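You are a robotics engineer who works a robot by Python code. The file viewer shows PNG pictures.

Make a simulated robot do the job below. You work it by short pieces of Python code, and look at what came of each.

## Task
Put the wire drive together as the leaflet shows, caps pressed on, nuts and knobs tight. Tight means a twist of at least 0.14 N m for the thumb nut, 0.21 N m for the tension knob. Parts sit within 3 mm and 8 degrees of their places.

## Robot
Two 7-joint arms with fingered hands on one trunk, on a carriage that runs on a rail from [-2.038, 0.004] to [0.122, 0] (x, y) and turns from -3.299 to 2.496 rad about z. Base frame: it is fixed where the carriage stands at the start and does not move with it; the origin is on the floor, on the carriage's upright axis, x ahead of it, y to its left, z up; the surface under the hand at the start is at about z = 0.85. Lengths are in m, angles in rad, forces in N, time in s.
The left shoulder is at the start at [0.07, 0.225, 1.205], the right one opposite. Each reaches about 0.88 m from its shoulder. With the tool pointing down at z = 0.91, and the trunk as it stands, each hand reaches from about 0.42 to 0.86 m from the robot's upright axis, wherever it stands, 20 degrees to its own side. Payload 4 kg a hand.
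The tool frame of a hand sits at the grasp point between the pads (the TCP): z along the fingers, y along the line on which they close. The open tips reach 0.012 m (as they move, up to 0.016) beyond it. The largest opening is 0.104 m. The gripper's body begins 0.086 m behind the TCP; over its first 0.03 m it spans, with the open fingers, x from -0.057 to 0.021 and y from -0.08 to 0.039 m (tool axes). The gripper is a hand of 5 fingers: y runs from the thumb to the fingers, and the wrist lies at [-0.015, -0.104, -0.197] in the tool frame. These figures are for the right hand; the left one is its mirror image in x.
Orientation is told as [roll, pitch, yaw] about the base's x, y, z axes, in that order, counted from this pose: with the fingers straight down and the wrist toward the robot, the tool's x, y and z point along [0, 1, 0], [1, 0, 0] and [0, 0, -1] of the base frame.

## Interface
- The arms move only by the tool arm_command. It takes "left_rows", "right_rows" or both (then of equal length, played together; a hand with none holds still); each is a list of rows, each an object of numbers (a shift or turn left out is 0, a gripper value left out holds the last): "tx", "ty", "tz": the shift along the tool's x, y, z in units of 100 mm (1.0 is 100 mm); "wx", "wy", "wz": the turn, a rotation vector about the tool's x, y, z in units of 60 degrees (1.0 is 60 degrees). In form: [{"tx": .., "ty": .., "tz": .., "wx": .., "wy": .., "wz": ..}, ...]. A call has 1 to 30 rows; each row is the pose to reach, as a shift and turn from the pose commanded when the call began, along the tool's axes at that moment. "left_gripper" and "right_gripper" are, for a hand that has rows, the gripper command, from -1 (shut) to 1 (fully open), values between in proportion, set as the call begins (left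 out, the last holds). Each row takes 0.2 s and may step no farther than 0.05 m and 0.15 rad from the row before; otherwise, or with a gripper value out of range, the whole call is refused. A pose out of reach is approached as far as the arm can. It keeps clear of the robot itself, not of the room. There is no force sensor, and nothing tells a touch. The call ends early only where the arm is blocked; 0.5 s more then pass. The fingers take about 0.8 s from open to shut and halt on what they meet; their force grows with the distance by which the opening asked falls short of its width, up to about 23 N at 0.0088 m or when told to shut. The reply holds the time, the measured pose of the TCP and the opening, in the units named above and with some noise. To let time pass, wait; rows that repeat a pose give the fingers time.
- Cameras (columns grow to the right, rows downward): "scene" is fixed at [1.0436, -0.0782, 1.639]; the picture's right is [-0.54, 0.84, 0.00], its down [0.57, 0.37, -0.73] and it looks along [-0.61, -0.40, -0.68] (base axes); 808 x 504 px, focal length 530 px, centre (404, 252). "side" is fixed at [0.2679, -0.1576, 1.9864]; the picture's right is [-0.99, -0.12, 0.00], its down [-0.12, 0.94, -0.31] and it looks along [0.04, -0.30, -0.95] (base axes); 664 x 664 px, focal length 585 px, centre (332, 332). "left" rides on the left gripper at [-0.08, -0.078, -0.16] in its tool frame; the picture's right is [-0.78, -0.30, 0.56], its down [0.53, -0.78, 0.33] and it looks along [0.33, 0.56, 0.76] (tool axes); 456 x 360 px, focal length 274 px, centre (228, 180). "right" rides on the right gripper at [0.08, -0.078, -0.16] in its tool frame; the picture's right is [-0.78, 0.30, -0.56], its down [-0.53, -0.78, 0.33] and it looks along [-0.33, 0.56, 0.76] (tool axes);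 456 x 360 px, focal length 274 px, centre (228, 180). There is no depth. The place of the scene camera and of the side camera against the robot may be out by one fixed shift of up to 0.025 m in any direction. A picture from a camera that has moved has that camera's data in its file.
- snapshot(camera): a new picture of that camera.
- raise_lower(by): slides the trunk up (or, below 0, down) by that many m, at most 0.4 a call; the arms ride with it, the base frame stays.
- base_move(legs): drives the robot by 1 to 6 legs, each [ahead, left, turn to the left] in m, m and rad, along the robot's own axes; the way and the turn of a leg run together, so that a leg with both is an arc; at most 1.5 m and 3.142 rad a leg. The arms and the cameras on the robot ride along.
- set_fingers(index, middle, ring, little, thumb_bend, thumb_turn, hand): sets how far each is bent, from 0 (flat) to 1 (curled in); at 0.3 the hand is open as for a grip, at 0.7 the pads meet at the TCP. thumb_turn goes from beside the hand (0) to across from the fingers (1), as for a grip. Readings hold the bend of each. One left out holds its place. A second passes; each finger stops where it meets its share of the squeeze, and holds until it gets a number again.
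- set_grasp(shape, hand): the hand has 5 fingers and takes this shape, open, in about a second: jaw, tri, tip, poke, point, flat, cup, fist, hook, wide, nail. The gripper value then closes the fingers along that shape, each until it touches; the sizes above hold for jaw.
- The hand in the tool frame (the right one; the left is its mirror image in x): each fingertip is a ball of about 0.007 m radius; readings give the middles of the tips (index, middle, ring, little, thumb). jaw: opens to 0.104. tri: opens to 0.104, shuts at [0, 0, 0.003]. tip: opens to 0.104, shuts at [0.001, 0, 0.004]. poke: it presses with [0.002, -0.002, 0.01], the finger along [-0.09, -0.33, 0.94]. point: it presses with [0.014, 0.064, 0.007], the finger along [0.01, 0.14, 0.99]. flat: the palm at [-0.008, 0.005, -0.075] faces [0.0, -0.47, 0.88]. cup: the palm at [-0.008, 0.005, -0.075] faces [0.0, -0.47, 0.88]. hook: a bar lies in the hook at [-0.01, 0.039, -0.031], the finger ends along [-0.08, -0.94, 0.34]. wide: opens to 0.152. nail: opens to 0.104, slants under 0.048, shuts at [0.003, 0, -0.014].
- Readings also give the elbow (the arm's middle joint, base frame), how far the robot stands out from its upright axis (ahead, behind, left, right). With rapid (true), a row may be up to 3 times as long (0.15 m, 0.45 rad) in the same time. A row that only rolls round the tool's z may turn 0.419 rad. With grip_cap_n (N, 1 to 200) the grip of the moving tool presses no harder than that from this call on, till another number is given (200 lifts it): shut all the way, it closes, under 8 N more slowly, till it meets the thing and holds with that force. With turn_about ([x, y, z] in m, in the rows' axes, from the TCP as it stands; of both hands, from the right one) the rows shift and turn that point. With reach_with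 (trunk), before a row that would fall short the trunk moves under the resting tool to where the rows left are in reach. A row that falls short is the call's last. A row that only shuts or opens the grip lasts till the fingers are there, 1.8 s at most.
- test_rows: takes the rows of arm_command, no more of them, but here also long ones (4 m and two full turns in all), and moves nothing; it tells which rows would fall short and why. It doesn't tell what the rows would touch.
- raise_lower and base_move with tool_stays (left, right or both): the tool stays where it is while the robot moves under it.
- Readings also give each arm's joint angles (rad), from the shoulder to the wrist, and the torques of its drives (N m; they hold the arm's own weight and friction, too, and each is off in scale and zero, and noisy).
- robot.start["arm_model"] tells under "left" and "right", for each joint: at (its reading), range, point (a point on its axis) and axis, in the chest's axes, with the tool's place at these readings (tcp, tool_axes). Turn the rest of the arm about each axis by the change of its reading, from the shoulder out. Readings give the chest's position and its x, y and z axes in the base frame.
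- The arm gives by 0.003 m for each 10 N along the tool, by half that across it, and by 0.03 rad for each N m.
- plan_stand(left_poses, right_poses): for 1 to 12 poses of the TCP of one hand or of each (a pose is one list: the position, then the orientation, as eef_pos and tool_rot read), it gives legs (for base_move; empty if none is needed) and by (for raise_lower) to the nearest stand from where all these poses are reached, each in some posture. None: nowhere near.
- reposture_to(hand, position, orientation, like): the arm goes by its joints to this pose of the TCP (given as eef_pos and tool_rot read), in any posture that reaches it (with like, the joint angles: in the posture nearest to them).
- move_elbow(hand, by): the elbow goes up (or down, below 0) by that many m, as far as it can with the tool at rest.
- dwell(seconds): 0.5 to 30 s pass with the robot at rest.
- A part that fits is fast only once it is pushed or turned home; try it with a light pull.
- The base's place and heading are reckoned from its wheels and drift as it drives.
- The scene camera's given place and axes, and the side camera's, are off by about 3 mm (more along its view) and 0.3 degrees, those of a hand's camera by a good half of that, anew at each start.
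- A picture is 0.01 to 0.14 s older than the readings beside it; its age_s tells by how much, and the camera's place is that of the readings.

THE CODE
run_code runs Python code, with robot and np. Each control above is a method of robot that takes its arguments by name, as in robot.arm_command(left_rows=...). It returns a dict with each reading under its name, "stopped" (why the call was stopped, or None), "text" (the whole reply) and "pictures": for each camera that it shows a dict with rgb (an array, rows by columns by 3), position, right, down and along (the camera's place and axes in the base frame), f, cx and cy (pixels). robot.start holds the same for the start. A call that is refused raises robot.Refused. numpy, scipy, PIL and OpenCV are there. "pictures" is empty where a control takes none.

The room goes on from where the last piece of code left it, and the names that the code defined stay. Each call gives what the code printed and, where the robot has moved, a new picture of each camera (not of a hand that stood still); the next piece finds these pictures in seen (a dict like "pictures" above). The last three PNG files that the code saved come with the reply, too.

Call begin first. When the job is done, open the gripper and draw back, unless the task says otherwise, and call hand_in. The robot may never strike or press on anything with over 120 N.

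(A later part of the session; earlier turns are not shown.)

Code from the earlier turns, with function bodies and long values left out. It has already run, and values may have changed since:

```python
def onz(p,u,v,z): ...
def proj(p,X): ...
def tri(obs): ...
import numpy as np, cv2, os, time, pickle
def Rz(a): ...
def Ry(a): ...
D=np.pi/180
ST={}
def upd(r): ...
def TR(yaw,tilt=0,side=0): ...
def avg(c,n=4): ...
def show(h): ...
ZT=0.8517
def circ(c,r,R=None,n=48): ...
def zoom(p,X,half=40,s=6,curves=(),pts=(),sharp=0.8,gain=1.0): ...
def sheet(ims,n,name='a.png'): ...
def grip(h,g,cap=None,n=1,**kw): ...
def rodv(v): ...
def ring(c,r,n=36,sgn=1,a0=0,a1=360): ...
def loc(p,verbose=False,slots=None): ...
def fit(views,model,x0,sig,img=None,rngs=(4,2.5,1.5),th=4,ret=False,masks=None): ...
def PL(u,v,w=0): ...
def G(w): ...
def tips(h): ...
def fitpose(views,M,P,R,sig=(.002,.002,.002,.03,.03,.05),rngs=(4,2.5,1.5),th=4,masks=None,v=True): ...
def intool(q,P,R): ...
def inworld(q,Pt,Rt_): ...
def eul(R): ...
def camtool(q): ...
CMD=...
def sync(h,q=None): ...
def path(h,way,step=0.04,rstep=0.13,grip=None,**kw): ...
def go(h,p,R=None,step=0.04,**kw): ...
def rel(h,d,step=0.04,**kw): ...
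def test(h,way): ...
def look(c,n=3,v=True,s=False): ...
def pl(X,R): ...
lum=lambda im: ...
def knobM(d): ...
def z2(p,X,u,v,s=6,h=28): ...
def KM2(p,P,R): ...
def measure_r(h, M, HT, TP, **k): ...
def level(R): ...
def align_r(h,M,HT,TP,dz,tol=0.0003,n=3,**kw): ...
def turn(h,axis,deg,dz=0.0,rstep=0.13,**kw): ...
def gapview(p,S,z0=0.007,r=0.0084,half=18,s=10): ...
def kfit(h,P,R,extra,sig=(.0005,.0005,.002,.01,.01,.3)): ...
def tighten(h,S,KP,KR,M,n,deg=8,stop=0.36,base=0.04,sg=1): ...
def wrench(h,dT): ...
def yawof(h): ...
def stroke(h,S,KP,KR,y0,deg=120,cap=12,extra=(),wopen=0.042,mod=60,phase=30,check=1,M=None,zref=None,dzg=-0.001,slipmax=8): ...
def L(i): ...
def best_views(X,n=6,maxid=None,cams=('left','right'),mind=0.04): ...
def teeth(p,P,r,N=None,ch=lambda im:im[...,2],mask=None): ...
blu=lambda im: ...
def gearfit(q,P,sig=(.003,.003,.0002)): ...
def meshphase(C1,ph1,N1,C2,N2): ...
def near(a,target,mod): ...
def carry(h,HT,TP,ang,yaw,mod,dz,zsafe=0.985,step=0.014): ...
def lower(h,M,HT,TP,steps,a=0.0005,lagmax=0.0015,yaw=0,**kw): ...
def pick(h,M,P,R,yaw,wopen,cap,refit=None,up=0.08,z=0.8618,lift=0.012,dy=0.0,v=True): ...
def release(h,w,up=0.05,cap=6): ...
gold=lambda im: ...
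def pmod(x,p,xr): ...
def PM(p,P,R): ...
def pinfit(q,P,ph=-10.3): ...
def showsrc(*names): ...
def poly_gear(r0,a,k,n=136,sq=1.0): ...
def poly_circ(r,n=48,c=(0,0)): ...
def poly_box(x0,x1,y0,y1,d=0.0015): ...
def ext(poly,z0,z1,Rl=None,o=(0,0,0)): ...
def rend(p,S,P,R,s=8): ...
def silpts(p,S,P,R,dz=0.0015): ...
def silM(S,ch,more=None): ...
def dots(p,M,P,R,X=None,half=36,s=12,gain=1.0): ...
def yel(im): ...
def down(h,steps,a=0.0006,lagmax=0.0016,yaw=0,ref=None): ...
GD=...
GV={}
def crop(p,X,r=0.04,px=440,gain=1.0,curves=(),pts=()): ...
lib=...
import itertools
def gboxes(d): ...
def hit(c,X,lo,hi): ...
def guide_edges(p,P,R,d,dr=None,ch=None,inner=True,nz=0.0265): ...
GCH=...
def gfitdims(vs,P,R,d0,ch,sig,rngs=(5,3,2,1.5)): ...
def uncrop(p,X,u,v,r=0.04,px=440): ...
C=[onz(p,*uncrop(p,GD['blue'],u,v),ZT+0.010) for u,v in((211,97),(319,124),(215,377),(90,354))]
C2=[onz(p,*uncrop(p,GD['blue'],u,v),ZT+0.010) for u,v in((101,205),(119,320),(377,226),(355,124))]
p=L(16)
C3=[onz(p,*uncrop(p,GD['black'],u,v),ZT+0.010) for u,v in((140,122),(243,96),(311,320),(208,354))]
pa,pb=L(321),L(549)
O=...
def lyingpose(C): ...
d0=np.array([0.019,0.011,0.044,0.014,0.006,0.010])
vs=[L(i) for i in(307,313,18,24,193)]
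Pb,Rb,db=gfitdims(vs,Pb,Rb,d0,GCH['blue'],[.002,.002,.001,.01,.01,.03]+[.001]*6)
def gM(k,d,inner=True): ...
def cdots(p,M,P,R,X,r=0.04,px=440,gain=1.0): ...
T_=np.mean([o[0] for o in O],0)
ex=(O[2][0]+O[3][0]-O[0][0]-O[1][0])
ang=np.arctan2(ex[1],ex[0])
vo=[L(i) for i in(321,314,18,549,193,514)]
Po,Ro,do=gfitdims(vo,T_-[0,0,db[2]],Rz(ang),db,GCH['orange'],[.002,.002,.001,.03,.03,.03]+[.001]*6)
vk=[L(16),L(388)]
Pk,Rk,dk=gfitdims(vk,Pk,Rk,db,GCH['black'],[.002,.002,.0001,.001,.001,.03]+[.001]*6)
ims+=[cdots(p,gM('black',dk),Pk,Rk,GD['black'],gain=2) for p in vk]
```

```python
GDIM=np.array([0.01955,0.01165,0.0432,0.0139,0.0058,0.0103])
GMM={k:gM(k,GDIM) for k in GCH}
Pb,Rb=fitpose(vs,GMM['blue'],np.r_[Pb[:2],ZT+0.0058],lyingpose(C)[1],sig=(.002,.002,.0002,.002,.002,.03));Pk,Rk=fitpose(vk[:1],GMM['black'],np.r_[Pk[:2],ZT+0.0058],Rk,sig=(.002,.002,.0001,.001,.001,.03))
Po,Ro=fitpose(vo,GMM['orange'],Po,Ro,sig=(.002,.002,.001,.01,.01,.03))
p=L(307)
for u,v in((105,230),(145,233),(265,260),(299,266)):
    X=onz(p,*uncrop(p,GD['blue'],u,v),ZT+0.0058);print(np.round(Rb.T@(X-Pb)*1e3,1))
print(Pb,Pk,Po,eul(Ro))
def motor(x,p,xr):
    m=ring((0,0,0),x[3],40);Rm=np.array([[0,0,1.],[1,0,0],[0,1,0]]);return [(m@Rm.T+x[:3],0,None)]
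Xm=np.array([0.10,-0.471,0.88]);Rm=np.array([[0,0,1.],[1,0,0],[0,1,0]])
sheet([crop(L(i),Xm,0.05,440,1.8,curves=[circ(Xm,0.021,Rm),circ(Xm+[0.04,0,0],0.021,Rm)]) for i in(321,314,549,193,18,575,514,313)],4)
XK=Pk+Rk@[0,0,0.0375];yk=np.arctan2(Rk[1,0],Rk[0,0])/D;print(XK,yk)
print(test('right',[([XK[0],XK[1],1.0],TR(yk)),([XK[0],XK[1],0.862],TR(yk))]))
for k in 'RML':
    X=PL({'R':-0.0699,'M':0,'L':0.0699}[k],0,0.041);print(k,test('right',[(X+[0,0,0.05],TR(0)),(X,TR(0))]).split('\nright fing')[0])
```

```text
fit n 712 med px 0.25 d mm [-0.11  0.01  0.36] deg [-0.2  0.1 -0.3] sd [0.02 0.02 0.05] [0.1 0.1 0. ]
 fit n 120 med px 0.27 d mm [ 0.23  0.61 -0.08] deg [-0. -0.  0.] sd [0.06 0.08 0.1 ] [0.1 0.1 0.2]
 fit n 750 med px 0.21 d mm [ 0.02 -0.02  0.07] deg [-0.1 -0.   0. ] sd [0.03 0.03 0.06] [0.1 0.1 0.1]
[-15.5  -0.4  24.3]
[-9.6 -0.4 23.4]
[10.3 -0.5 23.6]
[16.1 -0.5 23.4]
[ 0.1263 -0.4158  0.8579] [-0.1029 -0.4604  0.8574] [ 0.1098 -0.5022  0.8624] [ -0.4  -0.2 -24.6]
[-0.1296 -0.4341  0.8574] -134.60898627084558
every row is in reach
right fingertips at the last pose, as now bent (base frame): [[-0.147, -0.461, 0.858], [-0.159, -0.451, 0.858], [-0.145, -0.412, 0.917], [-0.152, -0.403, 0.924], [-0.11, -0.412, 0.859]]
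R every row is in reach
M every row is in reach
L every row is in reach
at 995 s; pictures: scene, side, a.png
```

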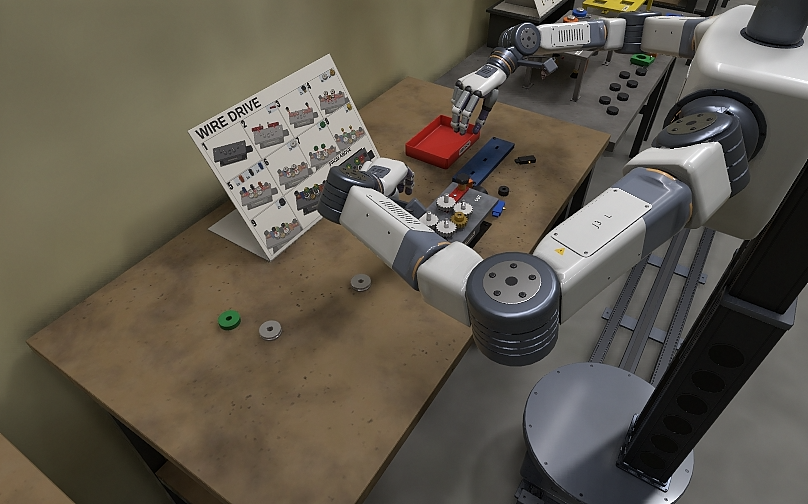

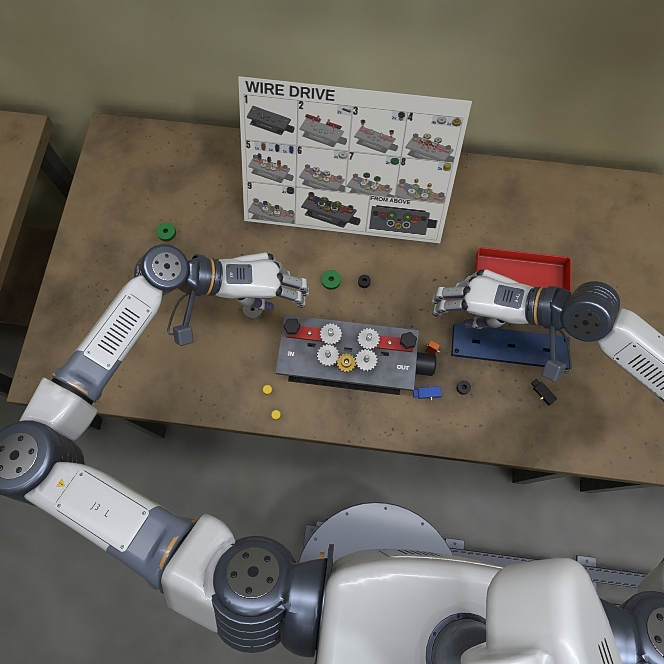

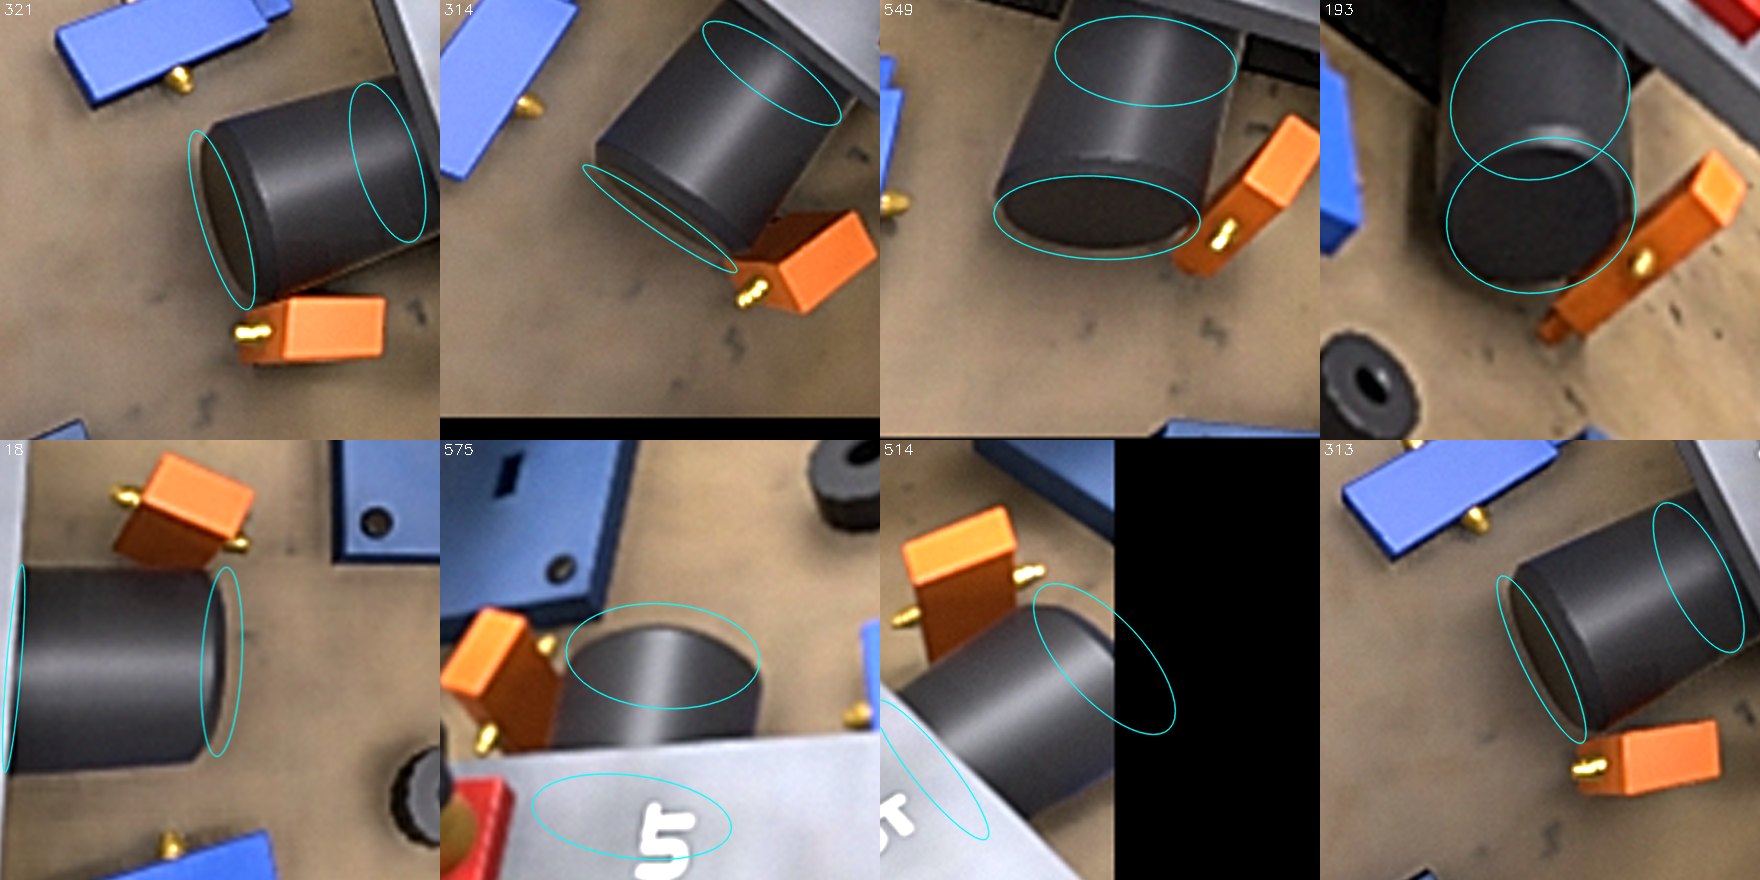

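```python
import functools
guide_edges.__defaults__=(None,None,True,0.0235)
h='right'
XK=Pk+Rk@[0,0,0.0365]
go(h,(-0.05,-0.45,1.02),TR(-70))
upd(robot.set_grasp(shape='tip',hand=h));sync(h)
go(h,(XK[0],XK[1],0.95),TR(yk),grip=G(0.032));go(h,(XK[0],XK[1],0.89),TR(yk),0.015)
q=look(h,3,True,True);print(tips(h));show(h)
Pk,Rk=fitpose([q,vk[0]],GMM['black'],Pk,Rk,sig=(.002,.002,.0001,.001,.001,.03))
sheet([cdots(q,GMM['black'],Pk,Rk,Pk+Rk@[0,0,0.02],0.05,800,1.5)],1)
```

```text
look right (9, 0) TCP [-126.8 -433.1  892.7] -cmd mm [2.1 1.7 2.7] mrad [-2.7  3.8  4.5] w 0.0341
[[0.9, 22.9, 3.7], [-9.4, -3.5, -46.9], [-25.1, -6.9, -55.1], [-37.2, -7.8, -61.8], [0.0, -22.3, 3.1]]
right [-0.1283 -0.434   0.8927] [  -0.2   -0.3 -134.2] w 0.0341 q [0.974, 0.929, -1.48, 2.246, 0.478, -1.81, 2.044] elbow [-0.3658, -0.2504, 1.125]
 fit n 228 med px 0.26 d mm [-0.12 -0.12 -0.21] deg [-0.  -0.1 -0.3] sd [0.05 0.04 0.08] [0.1 0.1 0.1]
at 1002 s; pictures: scene, right, side, a.png
```

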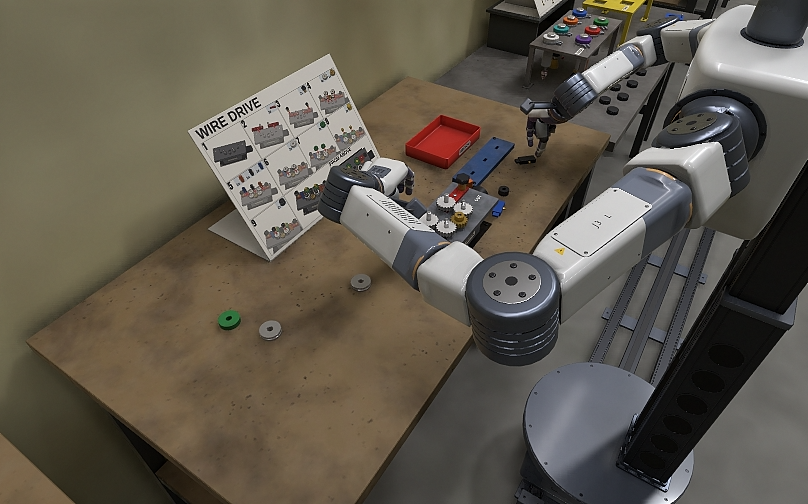

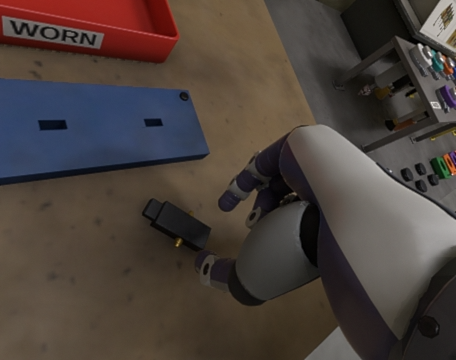

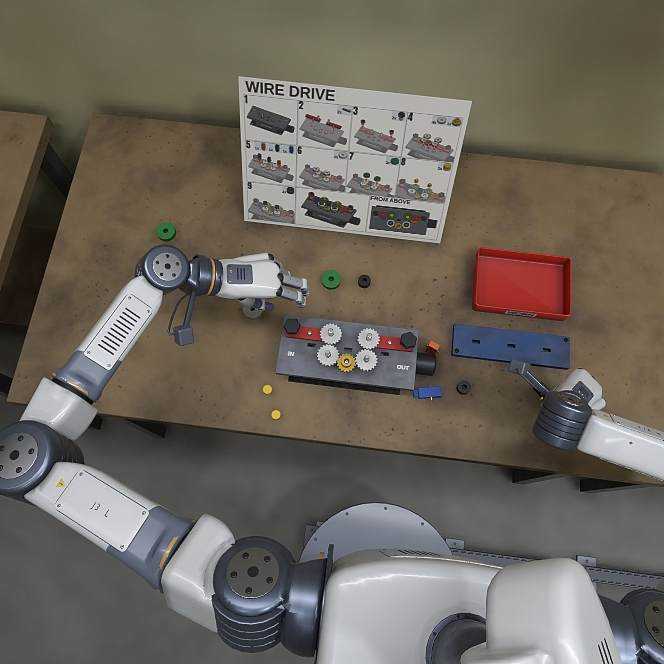

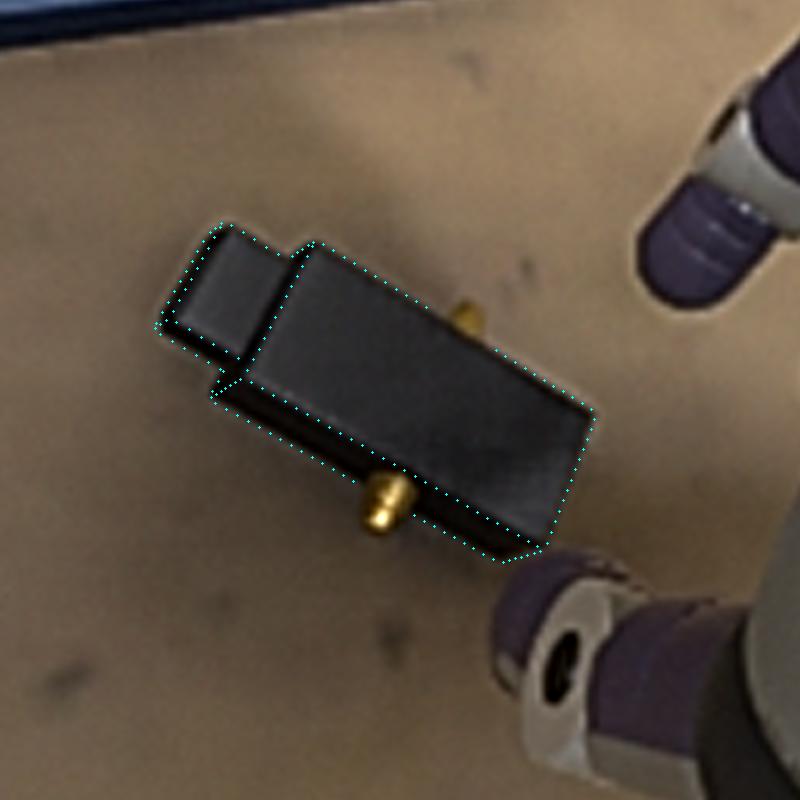

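```python
def gpinch(h,k,P,R,zg=0.0365,cap=2,yaw=None,z=0.8618,side=0):
    X=P+R@[0,0,zg];Rg=TR(yaw,0,side);X[2]=z-0.0035;X=X-Rg@[0.0005*(1 if h=='right' else -1),0,0.0035]
    go(h,X+[0,0,0.004],Rg,0.008);q=look(h,2,False,True);go(h,X-[0,0,0.0002],Rg,0.003);q=look(h,2)
    e=X-camtool(q)[0]
    if np.abs(e[:2]).max()>0.0008 or e[2]<-0.0005: rel(h,[*np.clip(e[:2],-.002,.002),max(min(e[2],0),-0.001)]);q=look(h,2)
    grip(h,-1,cap=cap,n=5);print([tips(h)[i] for i in(0,4)],ST[h+'_gripper_width'])
    return look(h,3)
yk=np.arctan2(Rk[1,0],Rk[0,0])/D
q=gpinch(h,'black',Pk,Rk,yaw=yk)
Pk1,Rk1=fitpose(q,GMM['black'],Pk,Rk,sig=(.002,.002,.0002,.02,.02,.06));HT=intool(q,Pk1,Rk1);print('pinch in guide',np.round(HT[1].T@(np.array([0.0005,0,0.0035])-HT[0])*1e3,1))
ims=[cdots(q,GMM['black'],Pk1,Rk1,Pk+Rk@[0,0,0.02],0.05,700,1.5)]
d=-Rk[:,2]
rel(h,d*0.001+[0,0,0.010],0.002);q=look(h,3);print([tips(h)[i] for i in(0,4)],ST[h+'_gripper_width'])
ims.append(cdots(q,GMM['black'],*inworld(q,*HT),Pk+Rk@[0,0,0.02],0.05,700,1.5));sheet(ims,2)
```

```text
look right (9, 0) TCP [-129.5 -434.6  862.1] -cmd mm [-0.2 -0.1  0.5] mrad [-2.7 -2.8 -0.5] w 0.0339
[[0.1, 16.2, 3.7], [-0.1, -16.1, 2.6]] 0.016
look right (9, 0) TCP [-130.  -436.5  862.6] -cmd mm [-0.8 -2.   1. ] mrad [-5.8 -1.9 -1.5] w 0.016
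 fit n 74 med px 0.15 d mm [-0.36 -0.85 -0.27] deg [ 1.1 -2.   3.2] sd [0.12 0.05 0.19] [0.4 0.3 0.2]
pinch in guide [-0.9  2.6 35.9]
look right (9, 0) TCP [-128.6 -435.9  870.4] -cmd mm [-0.1 -0.7 -1.2] mrad [ 1.7 -1.2  0.3] w 0.0155
[[1.0, 15.9, 4.1], [-0.1, -16.1, 2.6]] 0.0155
at 1008 s; pictures: scene, right, side, a.png
```

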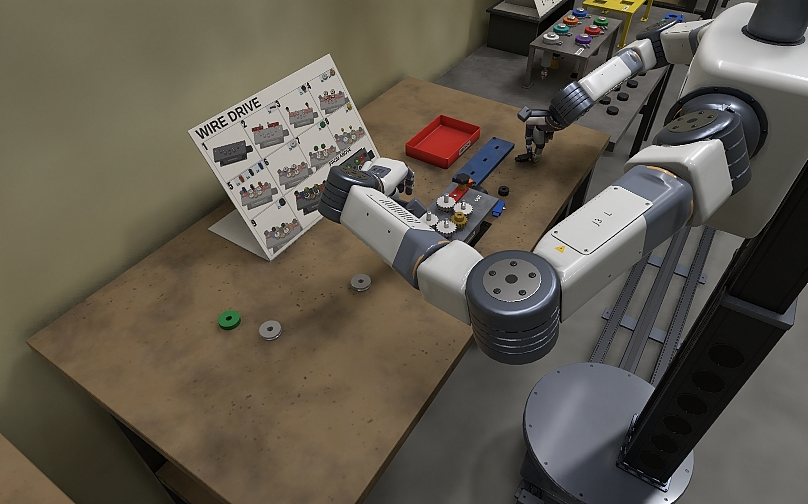

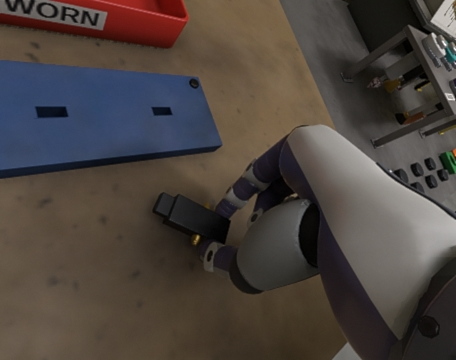

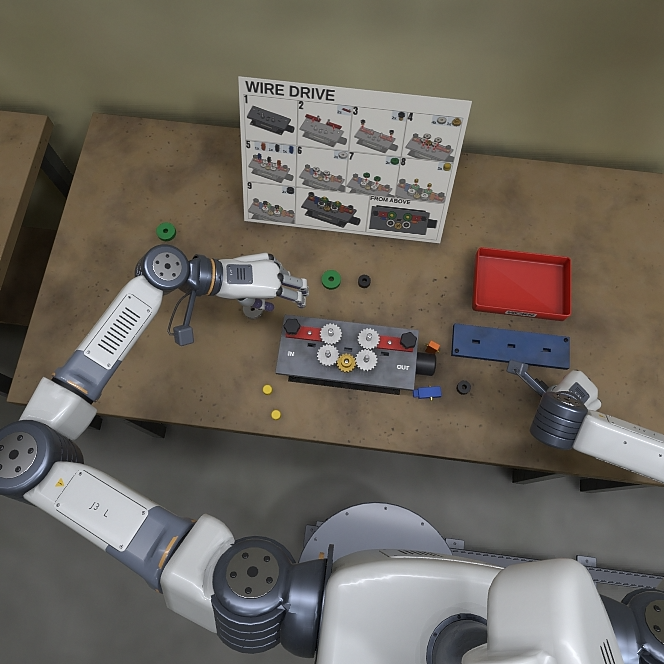

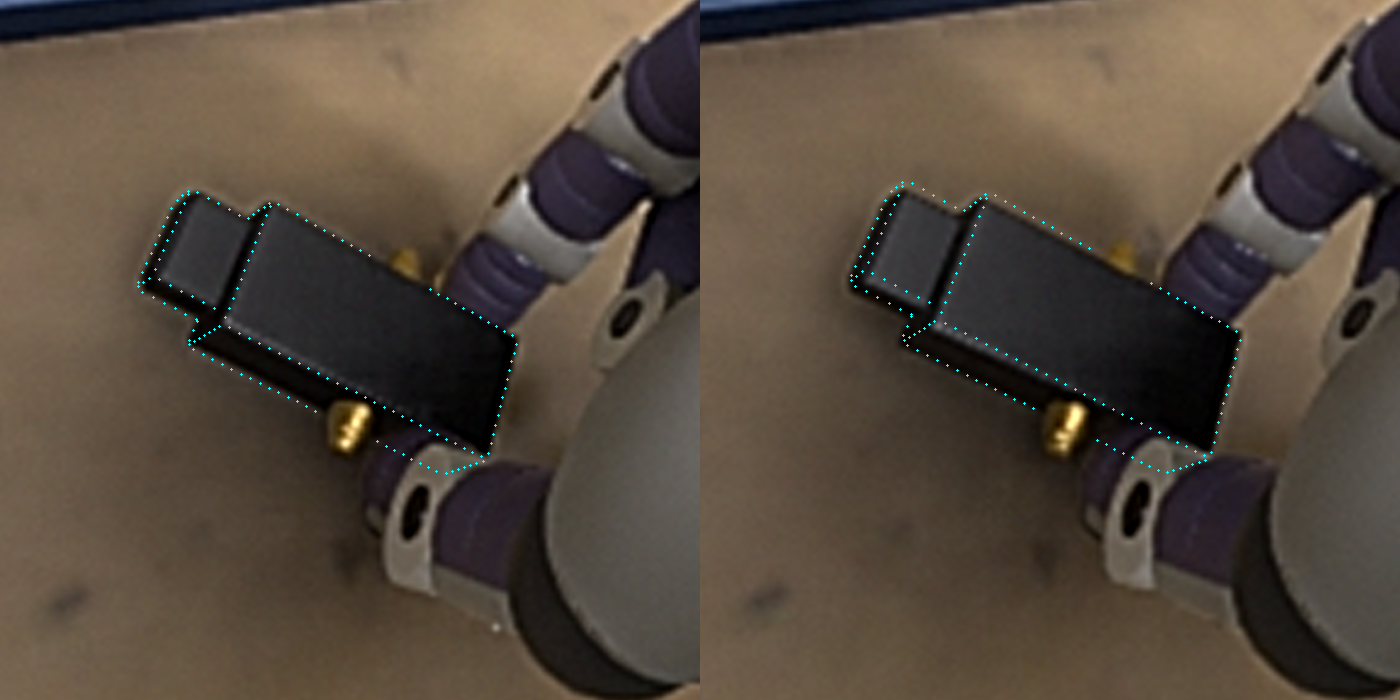

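```python
def gtrack(h,k,HT,angs=(0,),extra=(),v=True,n=3,s=False,sig=(.001,.001,.001,.04,.04,.04),q=None):
    q=look(h,n,False,s) if q is None else q
    vs=[q]+[loc(avg(c,2)) for c in extra];pt,Rt=camtool(q);c=np.array([0.0005*(1 if h=='right' else -1),0,0.0035]);best=None
    for a in angs:
        Ra=Ry(a*D);H=(c+Ra@(HT[0]-c),Ra@HT[1]);P,R=inworld(q,*H);zc=(R.T@(pt+Rt@c-P))[2];o=np.array([0,0,zc])
        M=lambda p,P_,R_:[(np.stack([m[0]-o,m[1]-o,m[2]-o]),pol,ch) for m,pol,ch in GMM[k](p,P_-R_@o,R_)]
        try: P1,R1=fitpose(vs,M,P+R@o,R,sig=sig,rngs=(4,2.5,1.5),v=False)
        except Exception as e: continue
        sc=fit.info['n']/(0.15+(fit.info['med'] or 9))
        if best is None or sc>best[0]:best=(sc,P1-R1@o,R1,fit.info['n'],fit.info['med'])
    _,P,R,n_,med=best;H=intool(q,P,R)
    if v:print(k,'base',np.round(P*1e3,1),'axis',np.round(R[:,2],3),'in-tool pitch %.1f'%(np.arctan2(-H[1][0,2],-H[1][2,2])/D),'pinch',np.round(H[1].T@(c-H[0])*1e3,1),'n',n_,'med %.2f'%med,'tcp-cmd',np.round((pt-CMD[h][0])*1e3,1),'w',ST[h+'_gripper_width'])
    return vs,P,R,H
vs_,P,R,HT=gtrack(h,'black',HT,q=q)
grip(h,-1,cap=1,n=6)
vs_,P,R,HT=gtrack(h,'black',HT,(0,-5,-10,-15))
sheet([cdots(vs_[0],GMM['black'],P,R,P+R@[0,0,0.02],0.05,700,1.5)],1)
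```

```text
black base [-102.9 -460.6  861.1] axis [-0.756  0.654  0.037] in-tool pitch 87.9 pinch [-1.8  4.5 35.3] n 74 med 0.12 tcp-cmd [-0.1 -0.7 -1.2] w 0.0155
black base [-104.1 -461.7  859.1] axis [-0.723  0.688  0.066] in-tool pitch 86.3 pinch [-1.8  5.4 35.6] n 76 med 0.10 tcp-cmd [-0.2 -0.7 -1.3] w 0.0117
at 1009 s; pictures: scene, right, side, a.png
```

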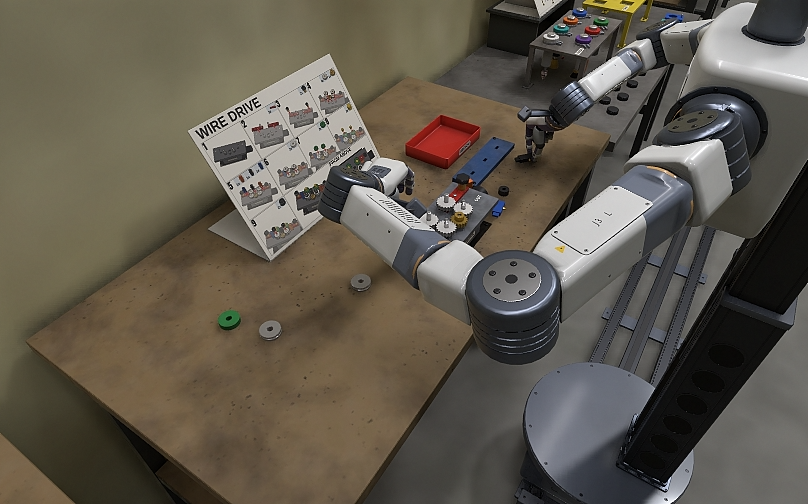

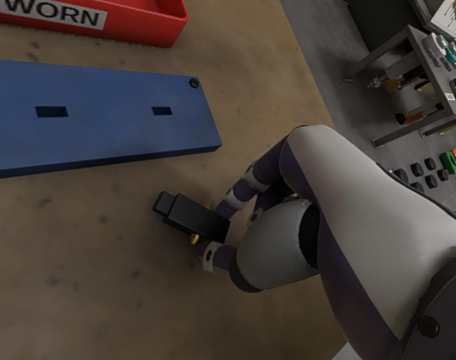

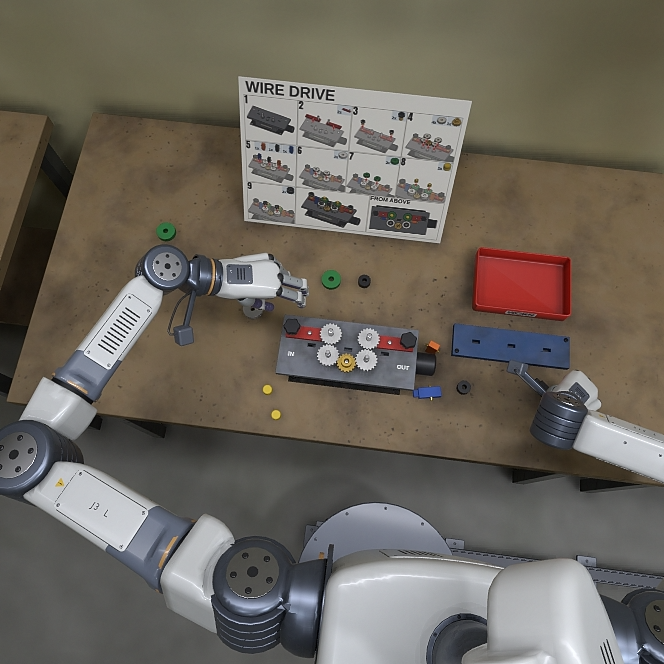

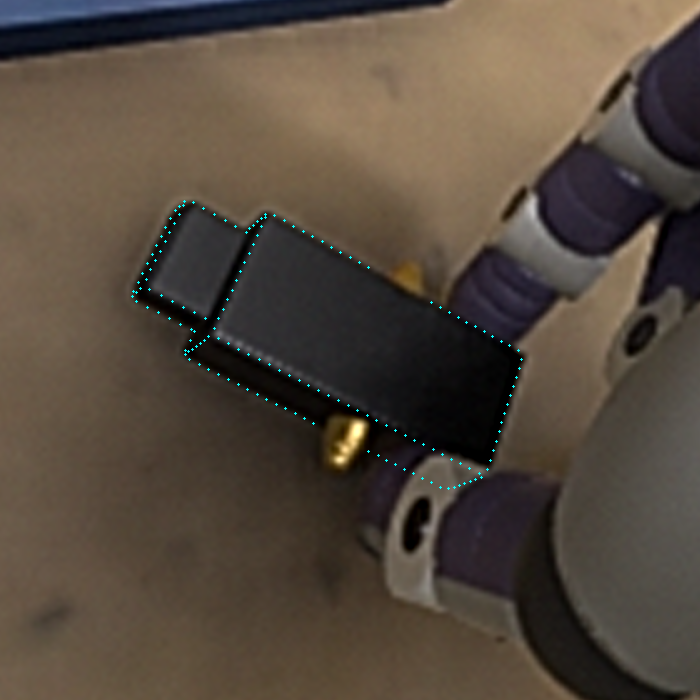

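```python
for i in range(3):
    upd(robot.dwell(seconds=0.5));print([tips(h)[i] for i in(0,4)],ST[h+'_gripper_width'])
print(ST['text'][:3000])
ps=avg('scene',4);q=look(h,3)
sheet([zoom(ps,(530,155),30,12,gain=1.8)]+[zoom(p,(205,222),60,6,gain=1.8) for p in(q,L(q['id']-4))],3)
```

```text
[[-0.9, 16.2, 5.3], [1.0, -15.4, 3.7]] 0.0117
[[-0.9, 16.2, 5.3], [1.0, -15.4, 3.7]] 0.0117
[[-0.9, 16.2, 5.3], [1.0, -15.4, 3.7]] 0.0117
time: 1010.3
left_eef_pos: [0.3902, -0.5096, 1.0203]
left_tool_rot: [0.004, -0.419, -2.932]
left_gripper_width: 0.0461
left_shape: tri
left_bend: [0.53, 0.52, 0.95, 0.96, 0.52, 1.0]
left_fingertips: [[-0.0087, 0.03, 0.0043], [0.0087, 0.0305, 0.0041], [0.0244, -0.0073, -0.0555], [0.0373, -0.0088, -0.0609], [0.0006, -0.0313, 0.003]]
left_joint angles: [1.031, 1.251, -1.166, 1.637, 2.436, -1.023, -1.365]
left_joint torques: [12.66, 7.04, 7.08, 0.49, 1.01, -0.02, 0.1]
left_elbow: [0.6588, -0.1832, 1.1922]
right_eef_pos: [-0.1287, -0.4357, 0.8701]
right_tool_rot: [0.0, 0.001, -2.353]
right_gripper_width: 0.0117
right_shape: tip
right_bend: [0.61, 0.94, 0.96, 0.98, 0.65, 1.0]
right_fingertips: [[-0.0009, 0.0162, 0.0053], [-0.009, -0.0036, -0.049], [-0.0255, -0.007, -0.0571], [-0.0361, -0.0084, -0.0645], [0.001, -0.0154, 0.0037]]
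right_joint angles: [0.939, 0.918, -1.503, 2.19, 0.44, -1.754, 2.058]
right_joint torques: [12.33, 3.15, 5.23, 2.44, -0.8, 0.02, 0.13]
right_elbow: [-0.3665, -0.2479, 1.1206]
trunk travel left (down, up): [-0.743, 0.197]
robot x, y, heading: [0.1179, -0.0009, -1.57]
stands out: [0.566, 0.228, 0.609, 2.376]
chest position: [0.118, -0.0, 1.2499]
chest axes: [[-0.0042, -1.0, 0.0], [1.0, -0.0042, 0.0], [0.0, 0.0, 1.0]]
look right (9, 0) TCP [-128.7 -435.8  870.4] -cmd mm [-0.1 -0.7 -1.2] mrad [ 2.5 -1.4  0.8] w 0.0117
at 1010 s; pictures: scene, side
```

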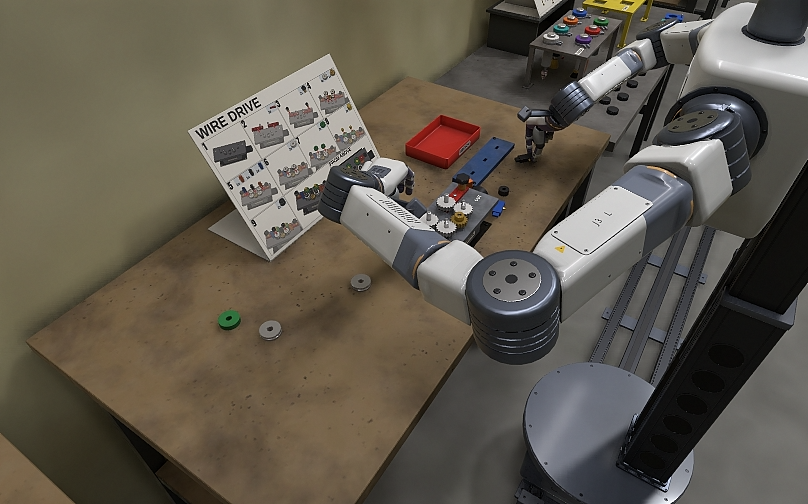

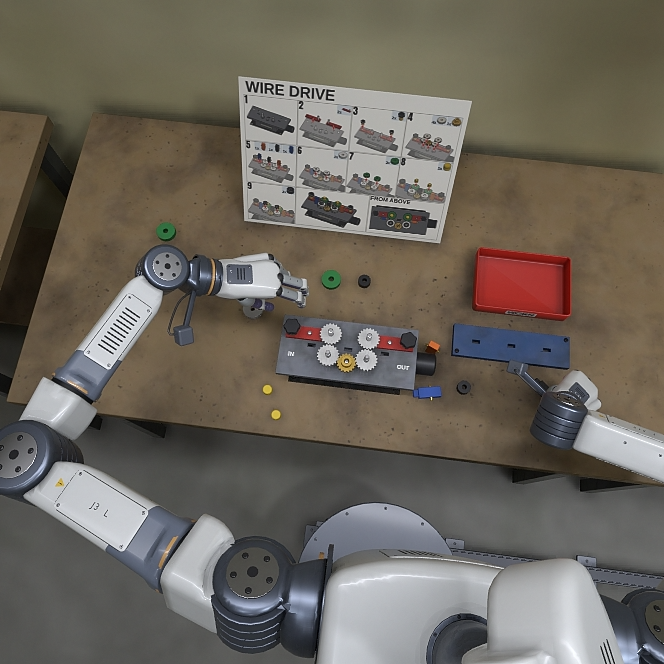

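```python
sheet([zoom(ps,(530,155),30,10,gain=1.8)]+[zoom(p,(205,222),60,5,gain=1.8) for p in(q,L(q['id']-3))],3,'b.png')
```

```text
at 1010 s; pictures: b.png
```

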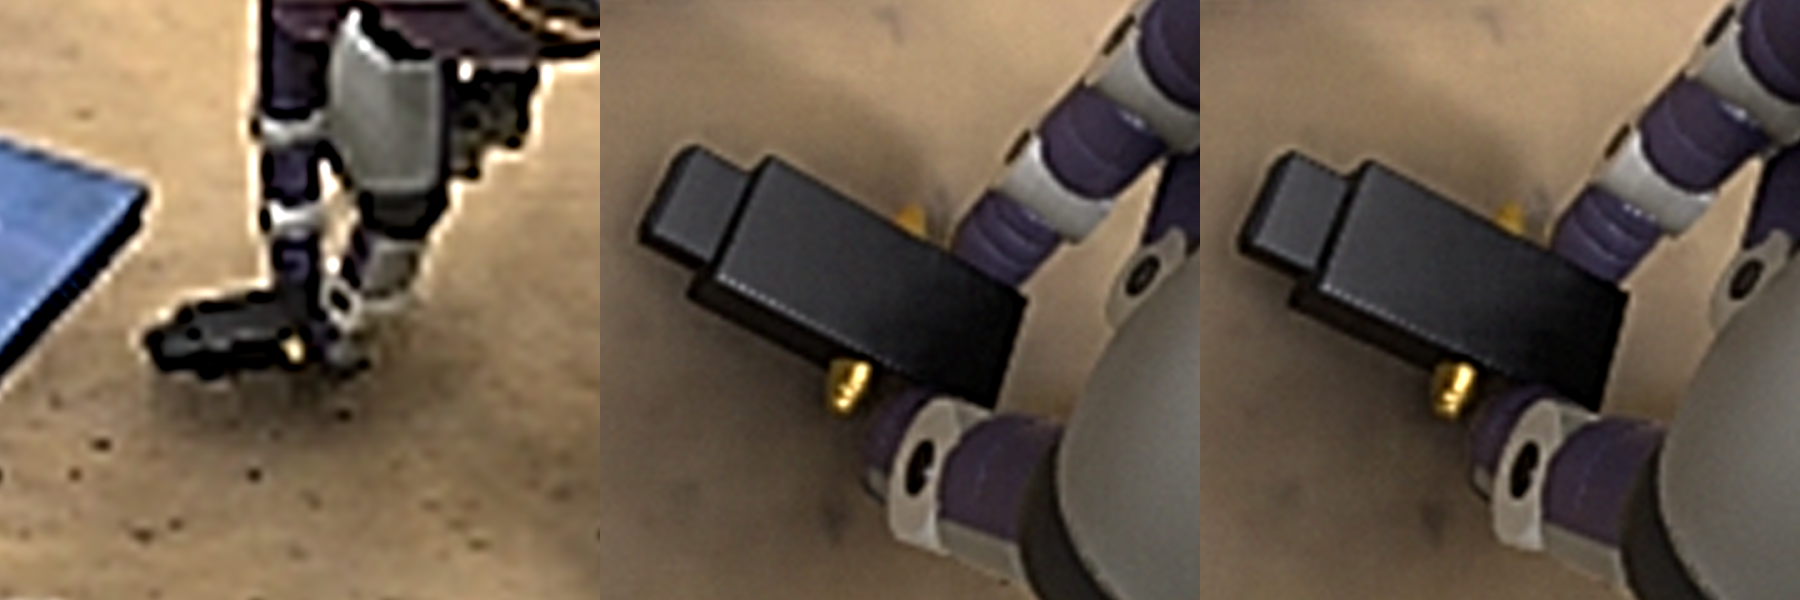

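```python
grip(h,-1,cap=3,n=3);print([tips(h)[i] for i in(0,4)],ST[h+'_gripper_width'])
cv=[np.array([PL(-0.13,-0.055,w),PL(-0.13,0.062,w),PL(-0.10,0.062,w)]) for w in(0,-0.008,-0.012)]
Xe=PL(-0.13,0.045,-0.005)
sheet([crop(L(i),Xe,0.04,600,1.5,curves=[(c,j) for j,c in enumerate(cv)]) for i in(193,549,498)],3,'c.png')
```

```text
[[0.6, 16.3, 3.4], [0.5, -14.6, 2.7]] 0.0142
at 1011 s; pictures: scene, side, c.png
```

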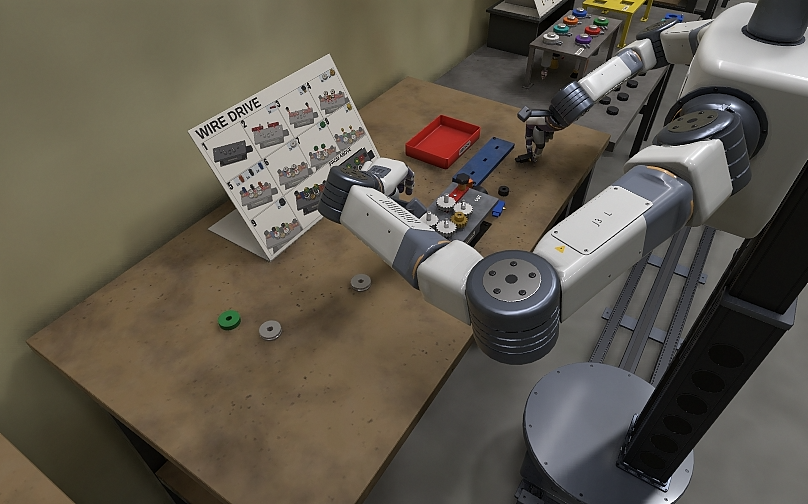

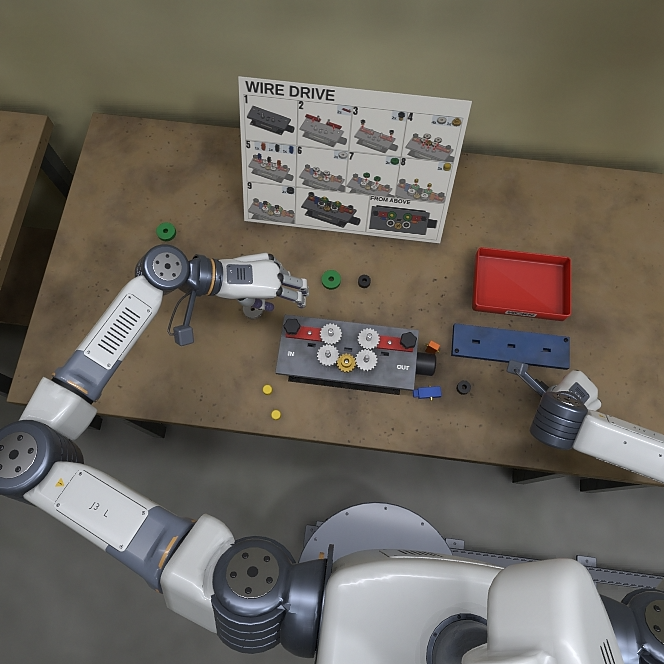

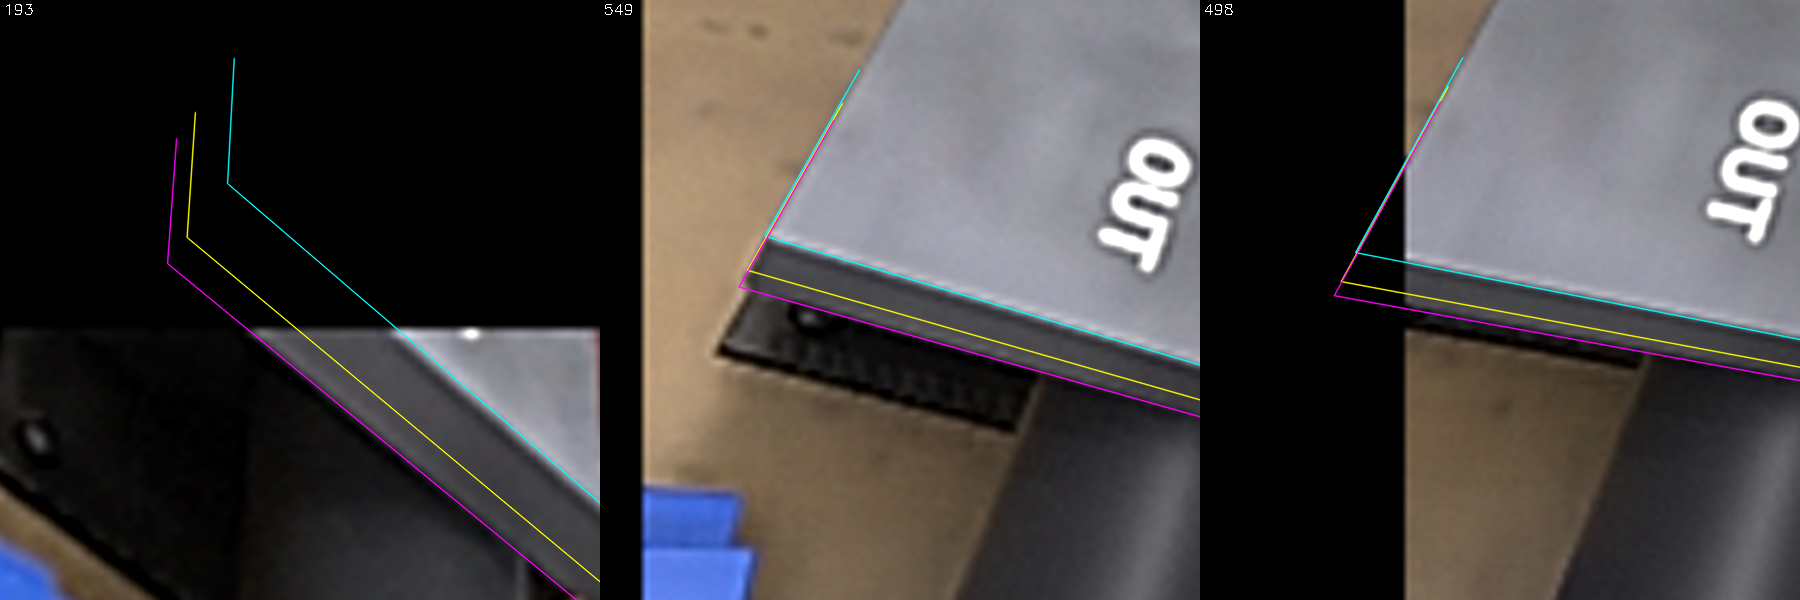

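```python
GCH['black']=lambda im:-im.mean(-1)
CP=np.array([0.0005,0,0.0035]);YE=-0.422
def atpinch(C,R,h='right'): return np.asarray(C,float)-R@(CP*[1 if h=='right' else -1,1,1])
p_,R_=CMD[h]
path(h,[(p_+[0,0,0.025],R_,0.005),(atpinch((0.085,YE,0.893),TR(-90)),TR(-90),0.012)],rstep=0.08)
q=look(h,3,True,True);print([tips(h)[i] for i in(0,4)],ST[h+'_gripper_width'])
vs_,P,R,H2=gtrack(h,'black',HT,(0,-5),q=q)
sheet([cdots(q,GMM['black'],P,R,P+R@[0,0,0.02],0.05,700,1.5)],1,'a.png')
```

```text
look right (25, 41) TCP [  84.1 -423.7  895.9] -cmd mm [-0.4 -1.7 -0.6] mrad [ 2.3 -0.4 -0.9] w 0.0149
[[0.0, 15.2, 4.9], [0.5, -14.6, 2.7]] 0.0149
black base [ 120.  -424.1  885.2] axis [-0.992 -0.043  0.117] in-tool pitch 83.2 pinch [-1.7  3.1 35.9] n 62 med 0.08 tcp-cmd [0. 0. 0.] w 0.0149
at 1016 s; pictures: scene, right, side, a.png
```

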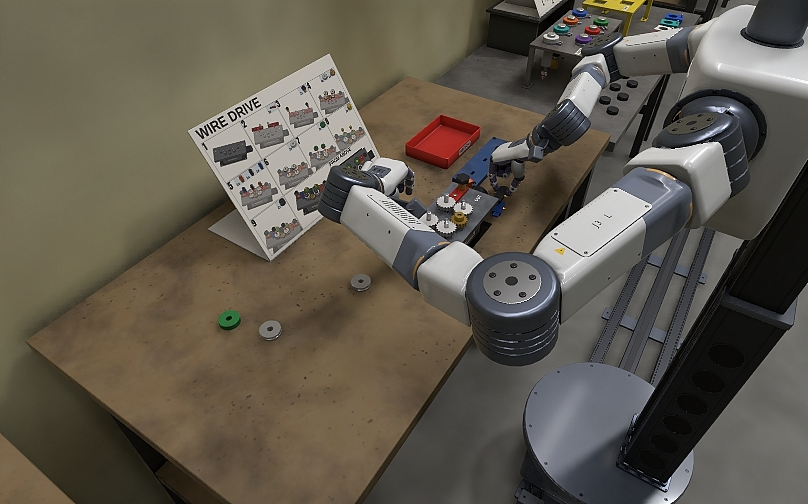

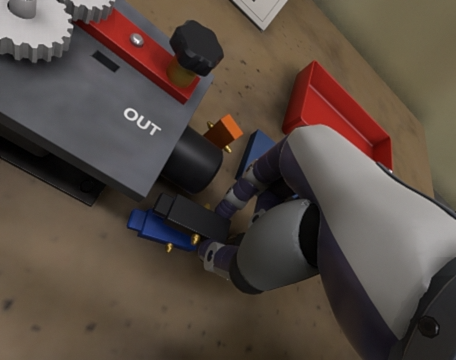

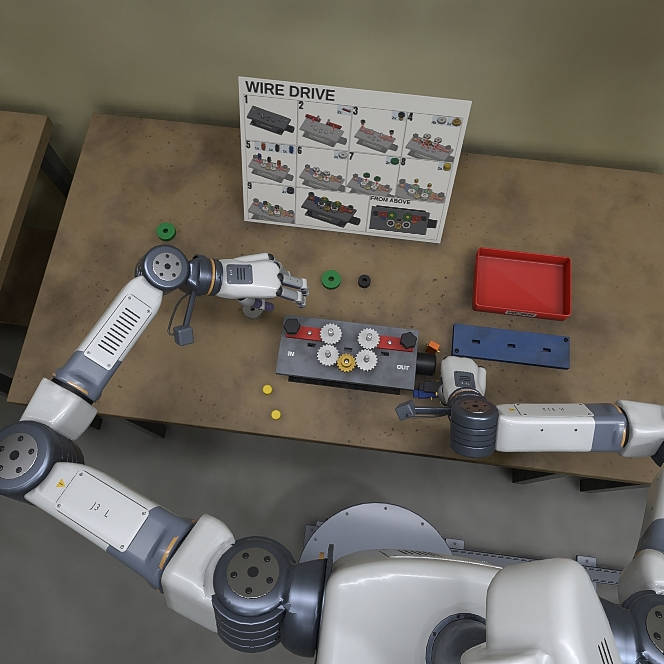

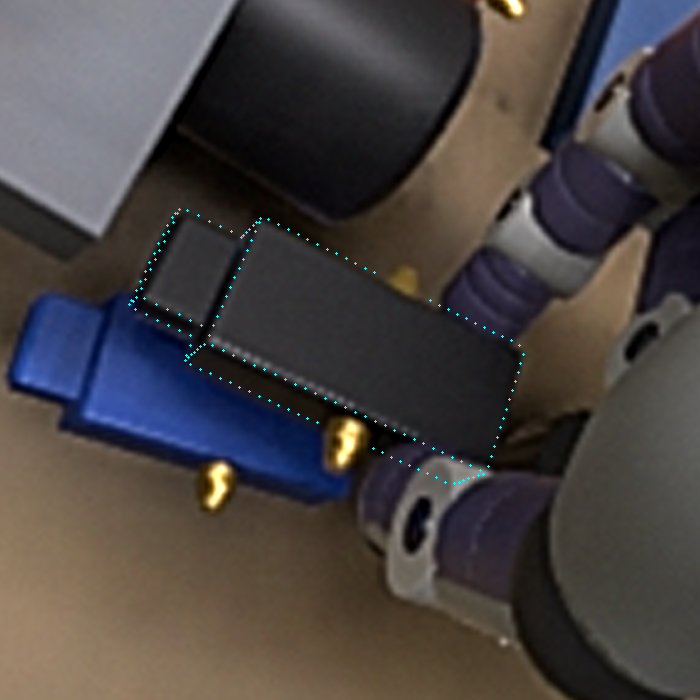

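```python
E_=np.array([0.1418,YE,0.9018])
def arcC(th,d=0.032,s=0.003):
    t=th*D;return E_-d*np.array([np.cos(t),0,-np.sin(t)])-s*np.array([np.sin(t),0,np.cos(t)])
def arc(t0,t1,**k):
    path(h,[(atpinch(arcC(t,**k),TR(-90)),TR(-90)) for t in np.linspace(t0,t1,int(abs(t1-t0)/4)+1)],0.003)
HT=H2
go(h,atpinch((0.108,YE,0.894),TR(-90)),TR(-90),0.005)
arc(0,30)
vs_,P,R,H2=gtrack(h,'black',HT,(-15,-22,-28,22));print([tips(h)[i] for i in(0,4)])
sheet([cdots(vs_[0],GMM['black'],P,R,P+R@[0,0,0.02],0.05,700,1.5)],1,'a.png')
```

```text
black base [ 141.5 -421.2  894. ] axis [-0.865 -0.05   0.5  ] in-tool pitch 59.9 pinch [-1.6  3.4 35.4] n 31 med 0.08 tcp-cmd [-0.1  0.7 -0.6] w 0.015
[[0.0, 15.2, 4.9], [-0.2, -16.4, 2.8]]
at 1020 s; pictures: scene, right, side, a.png
```

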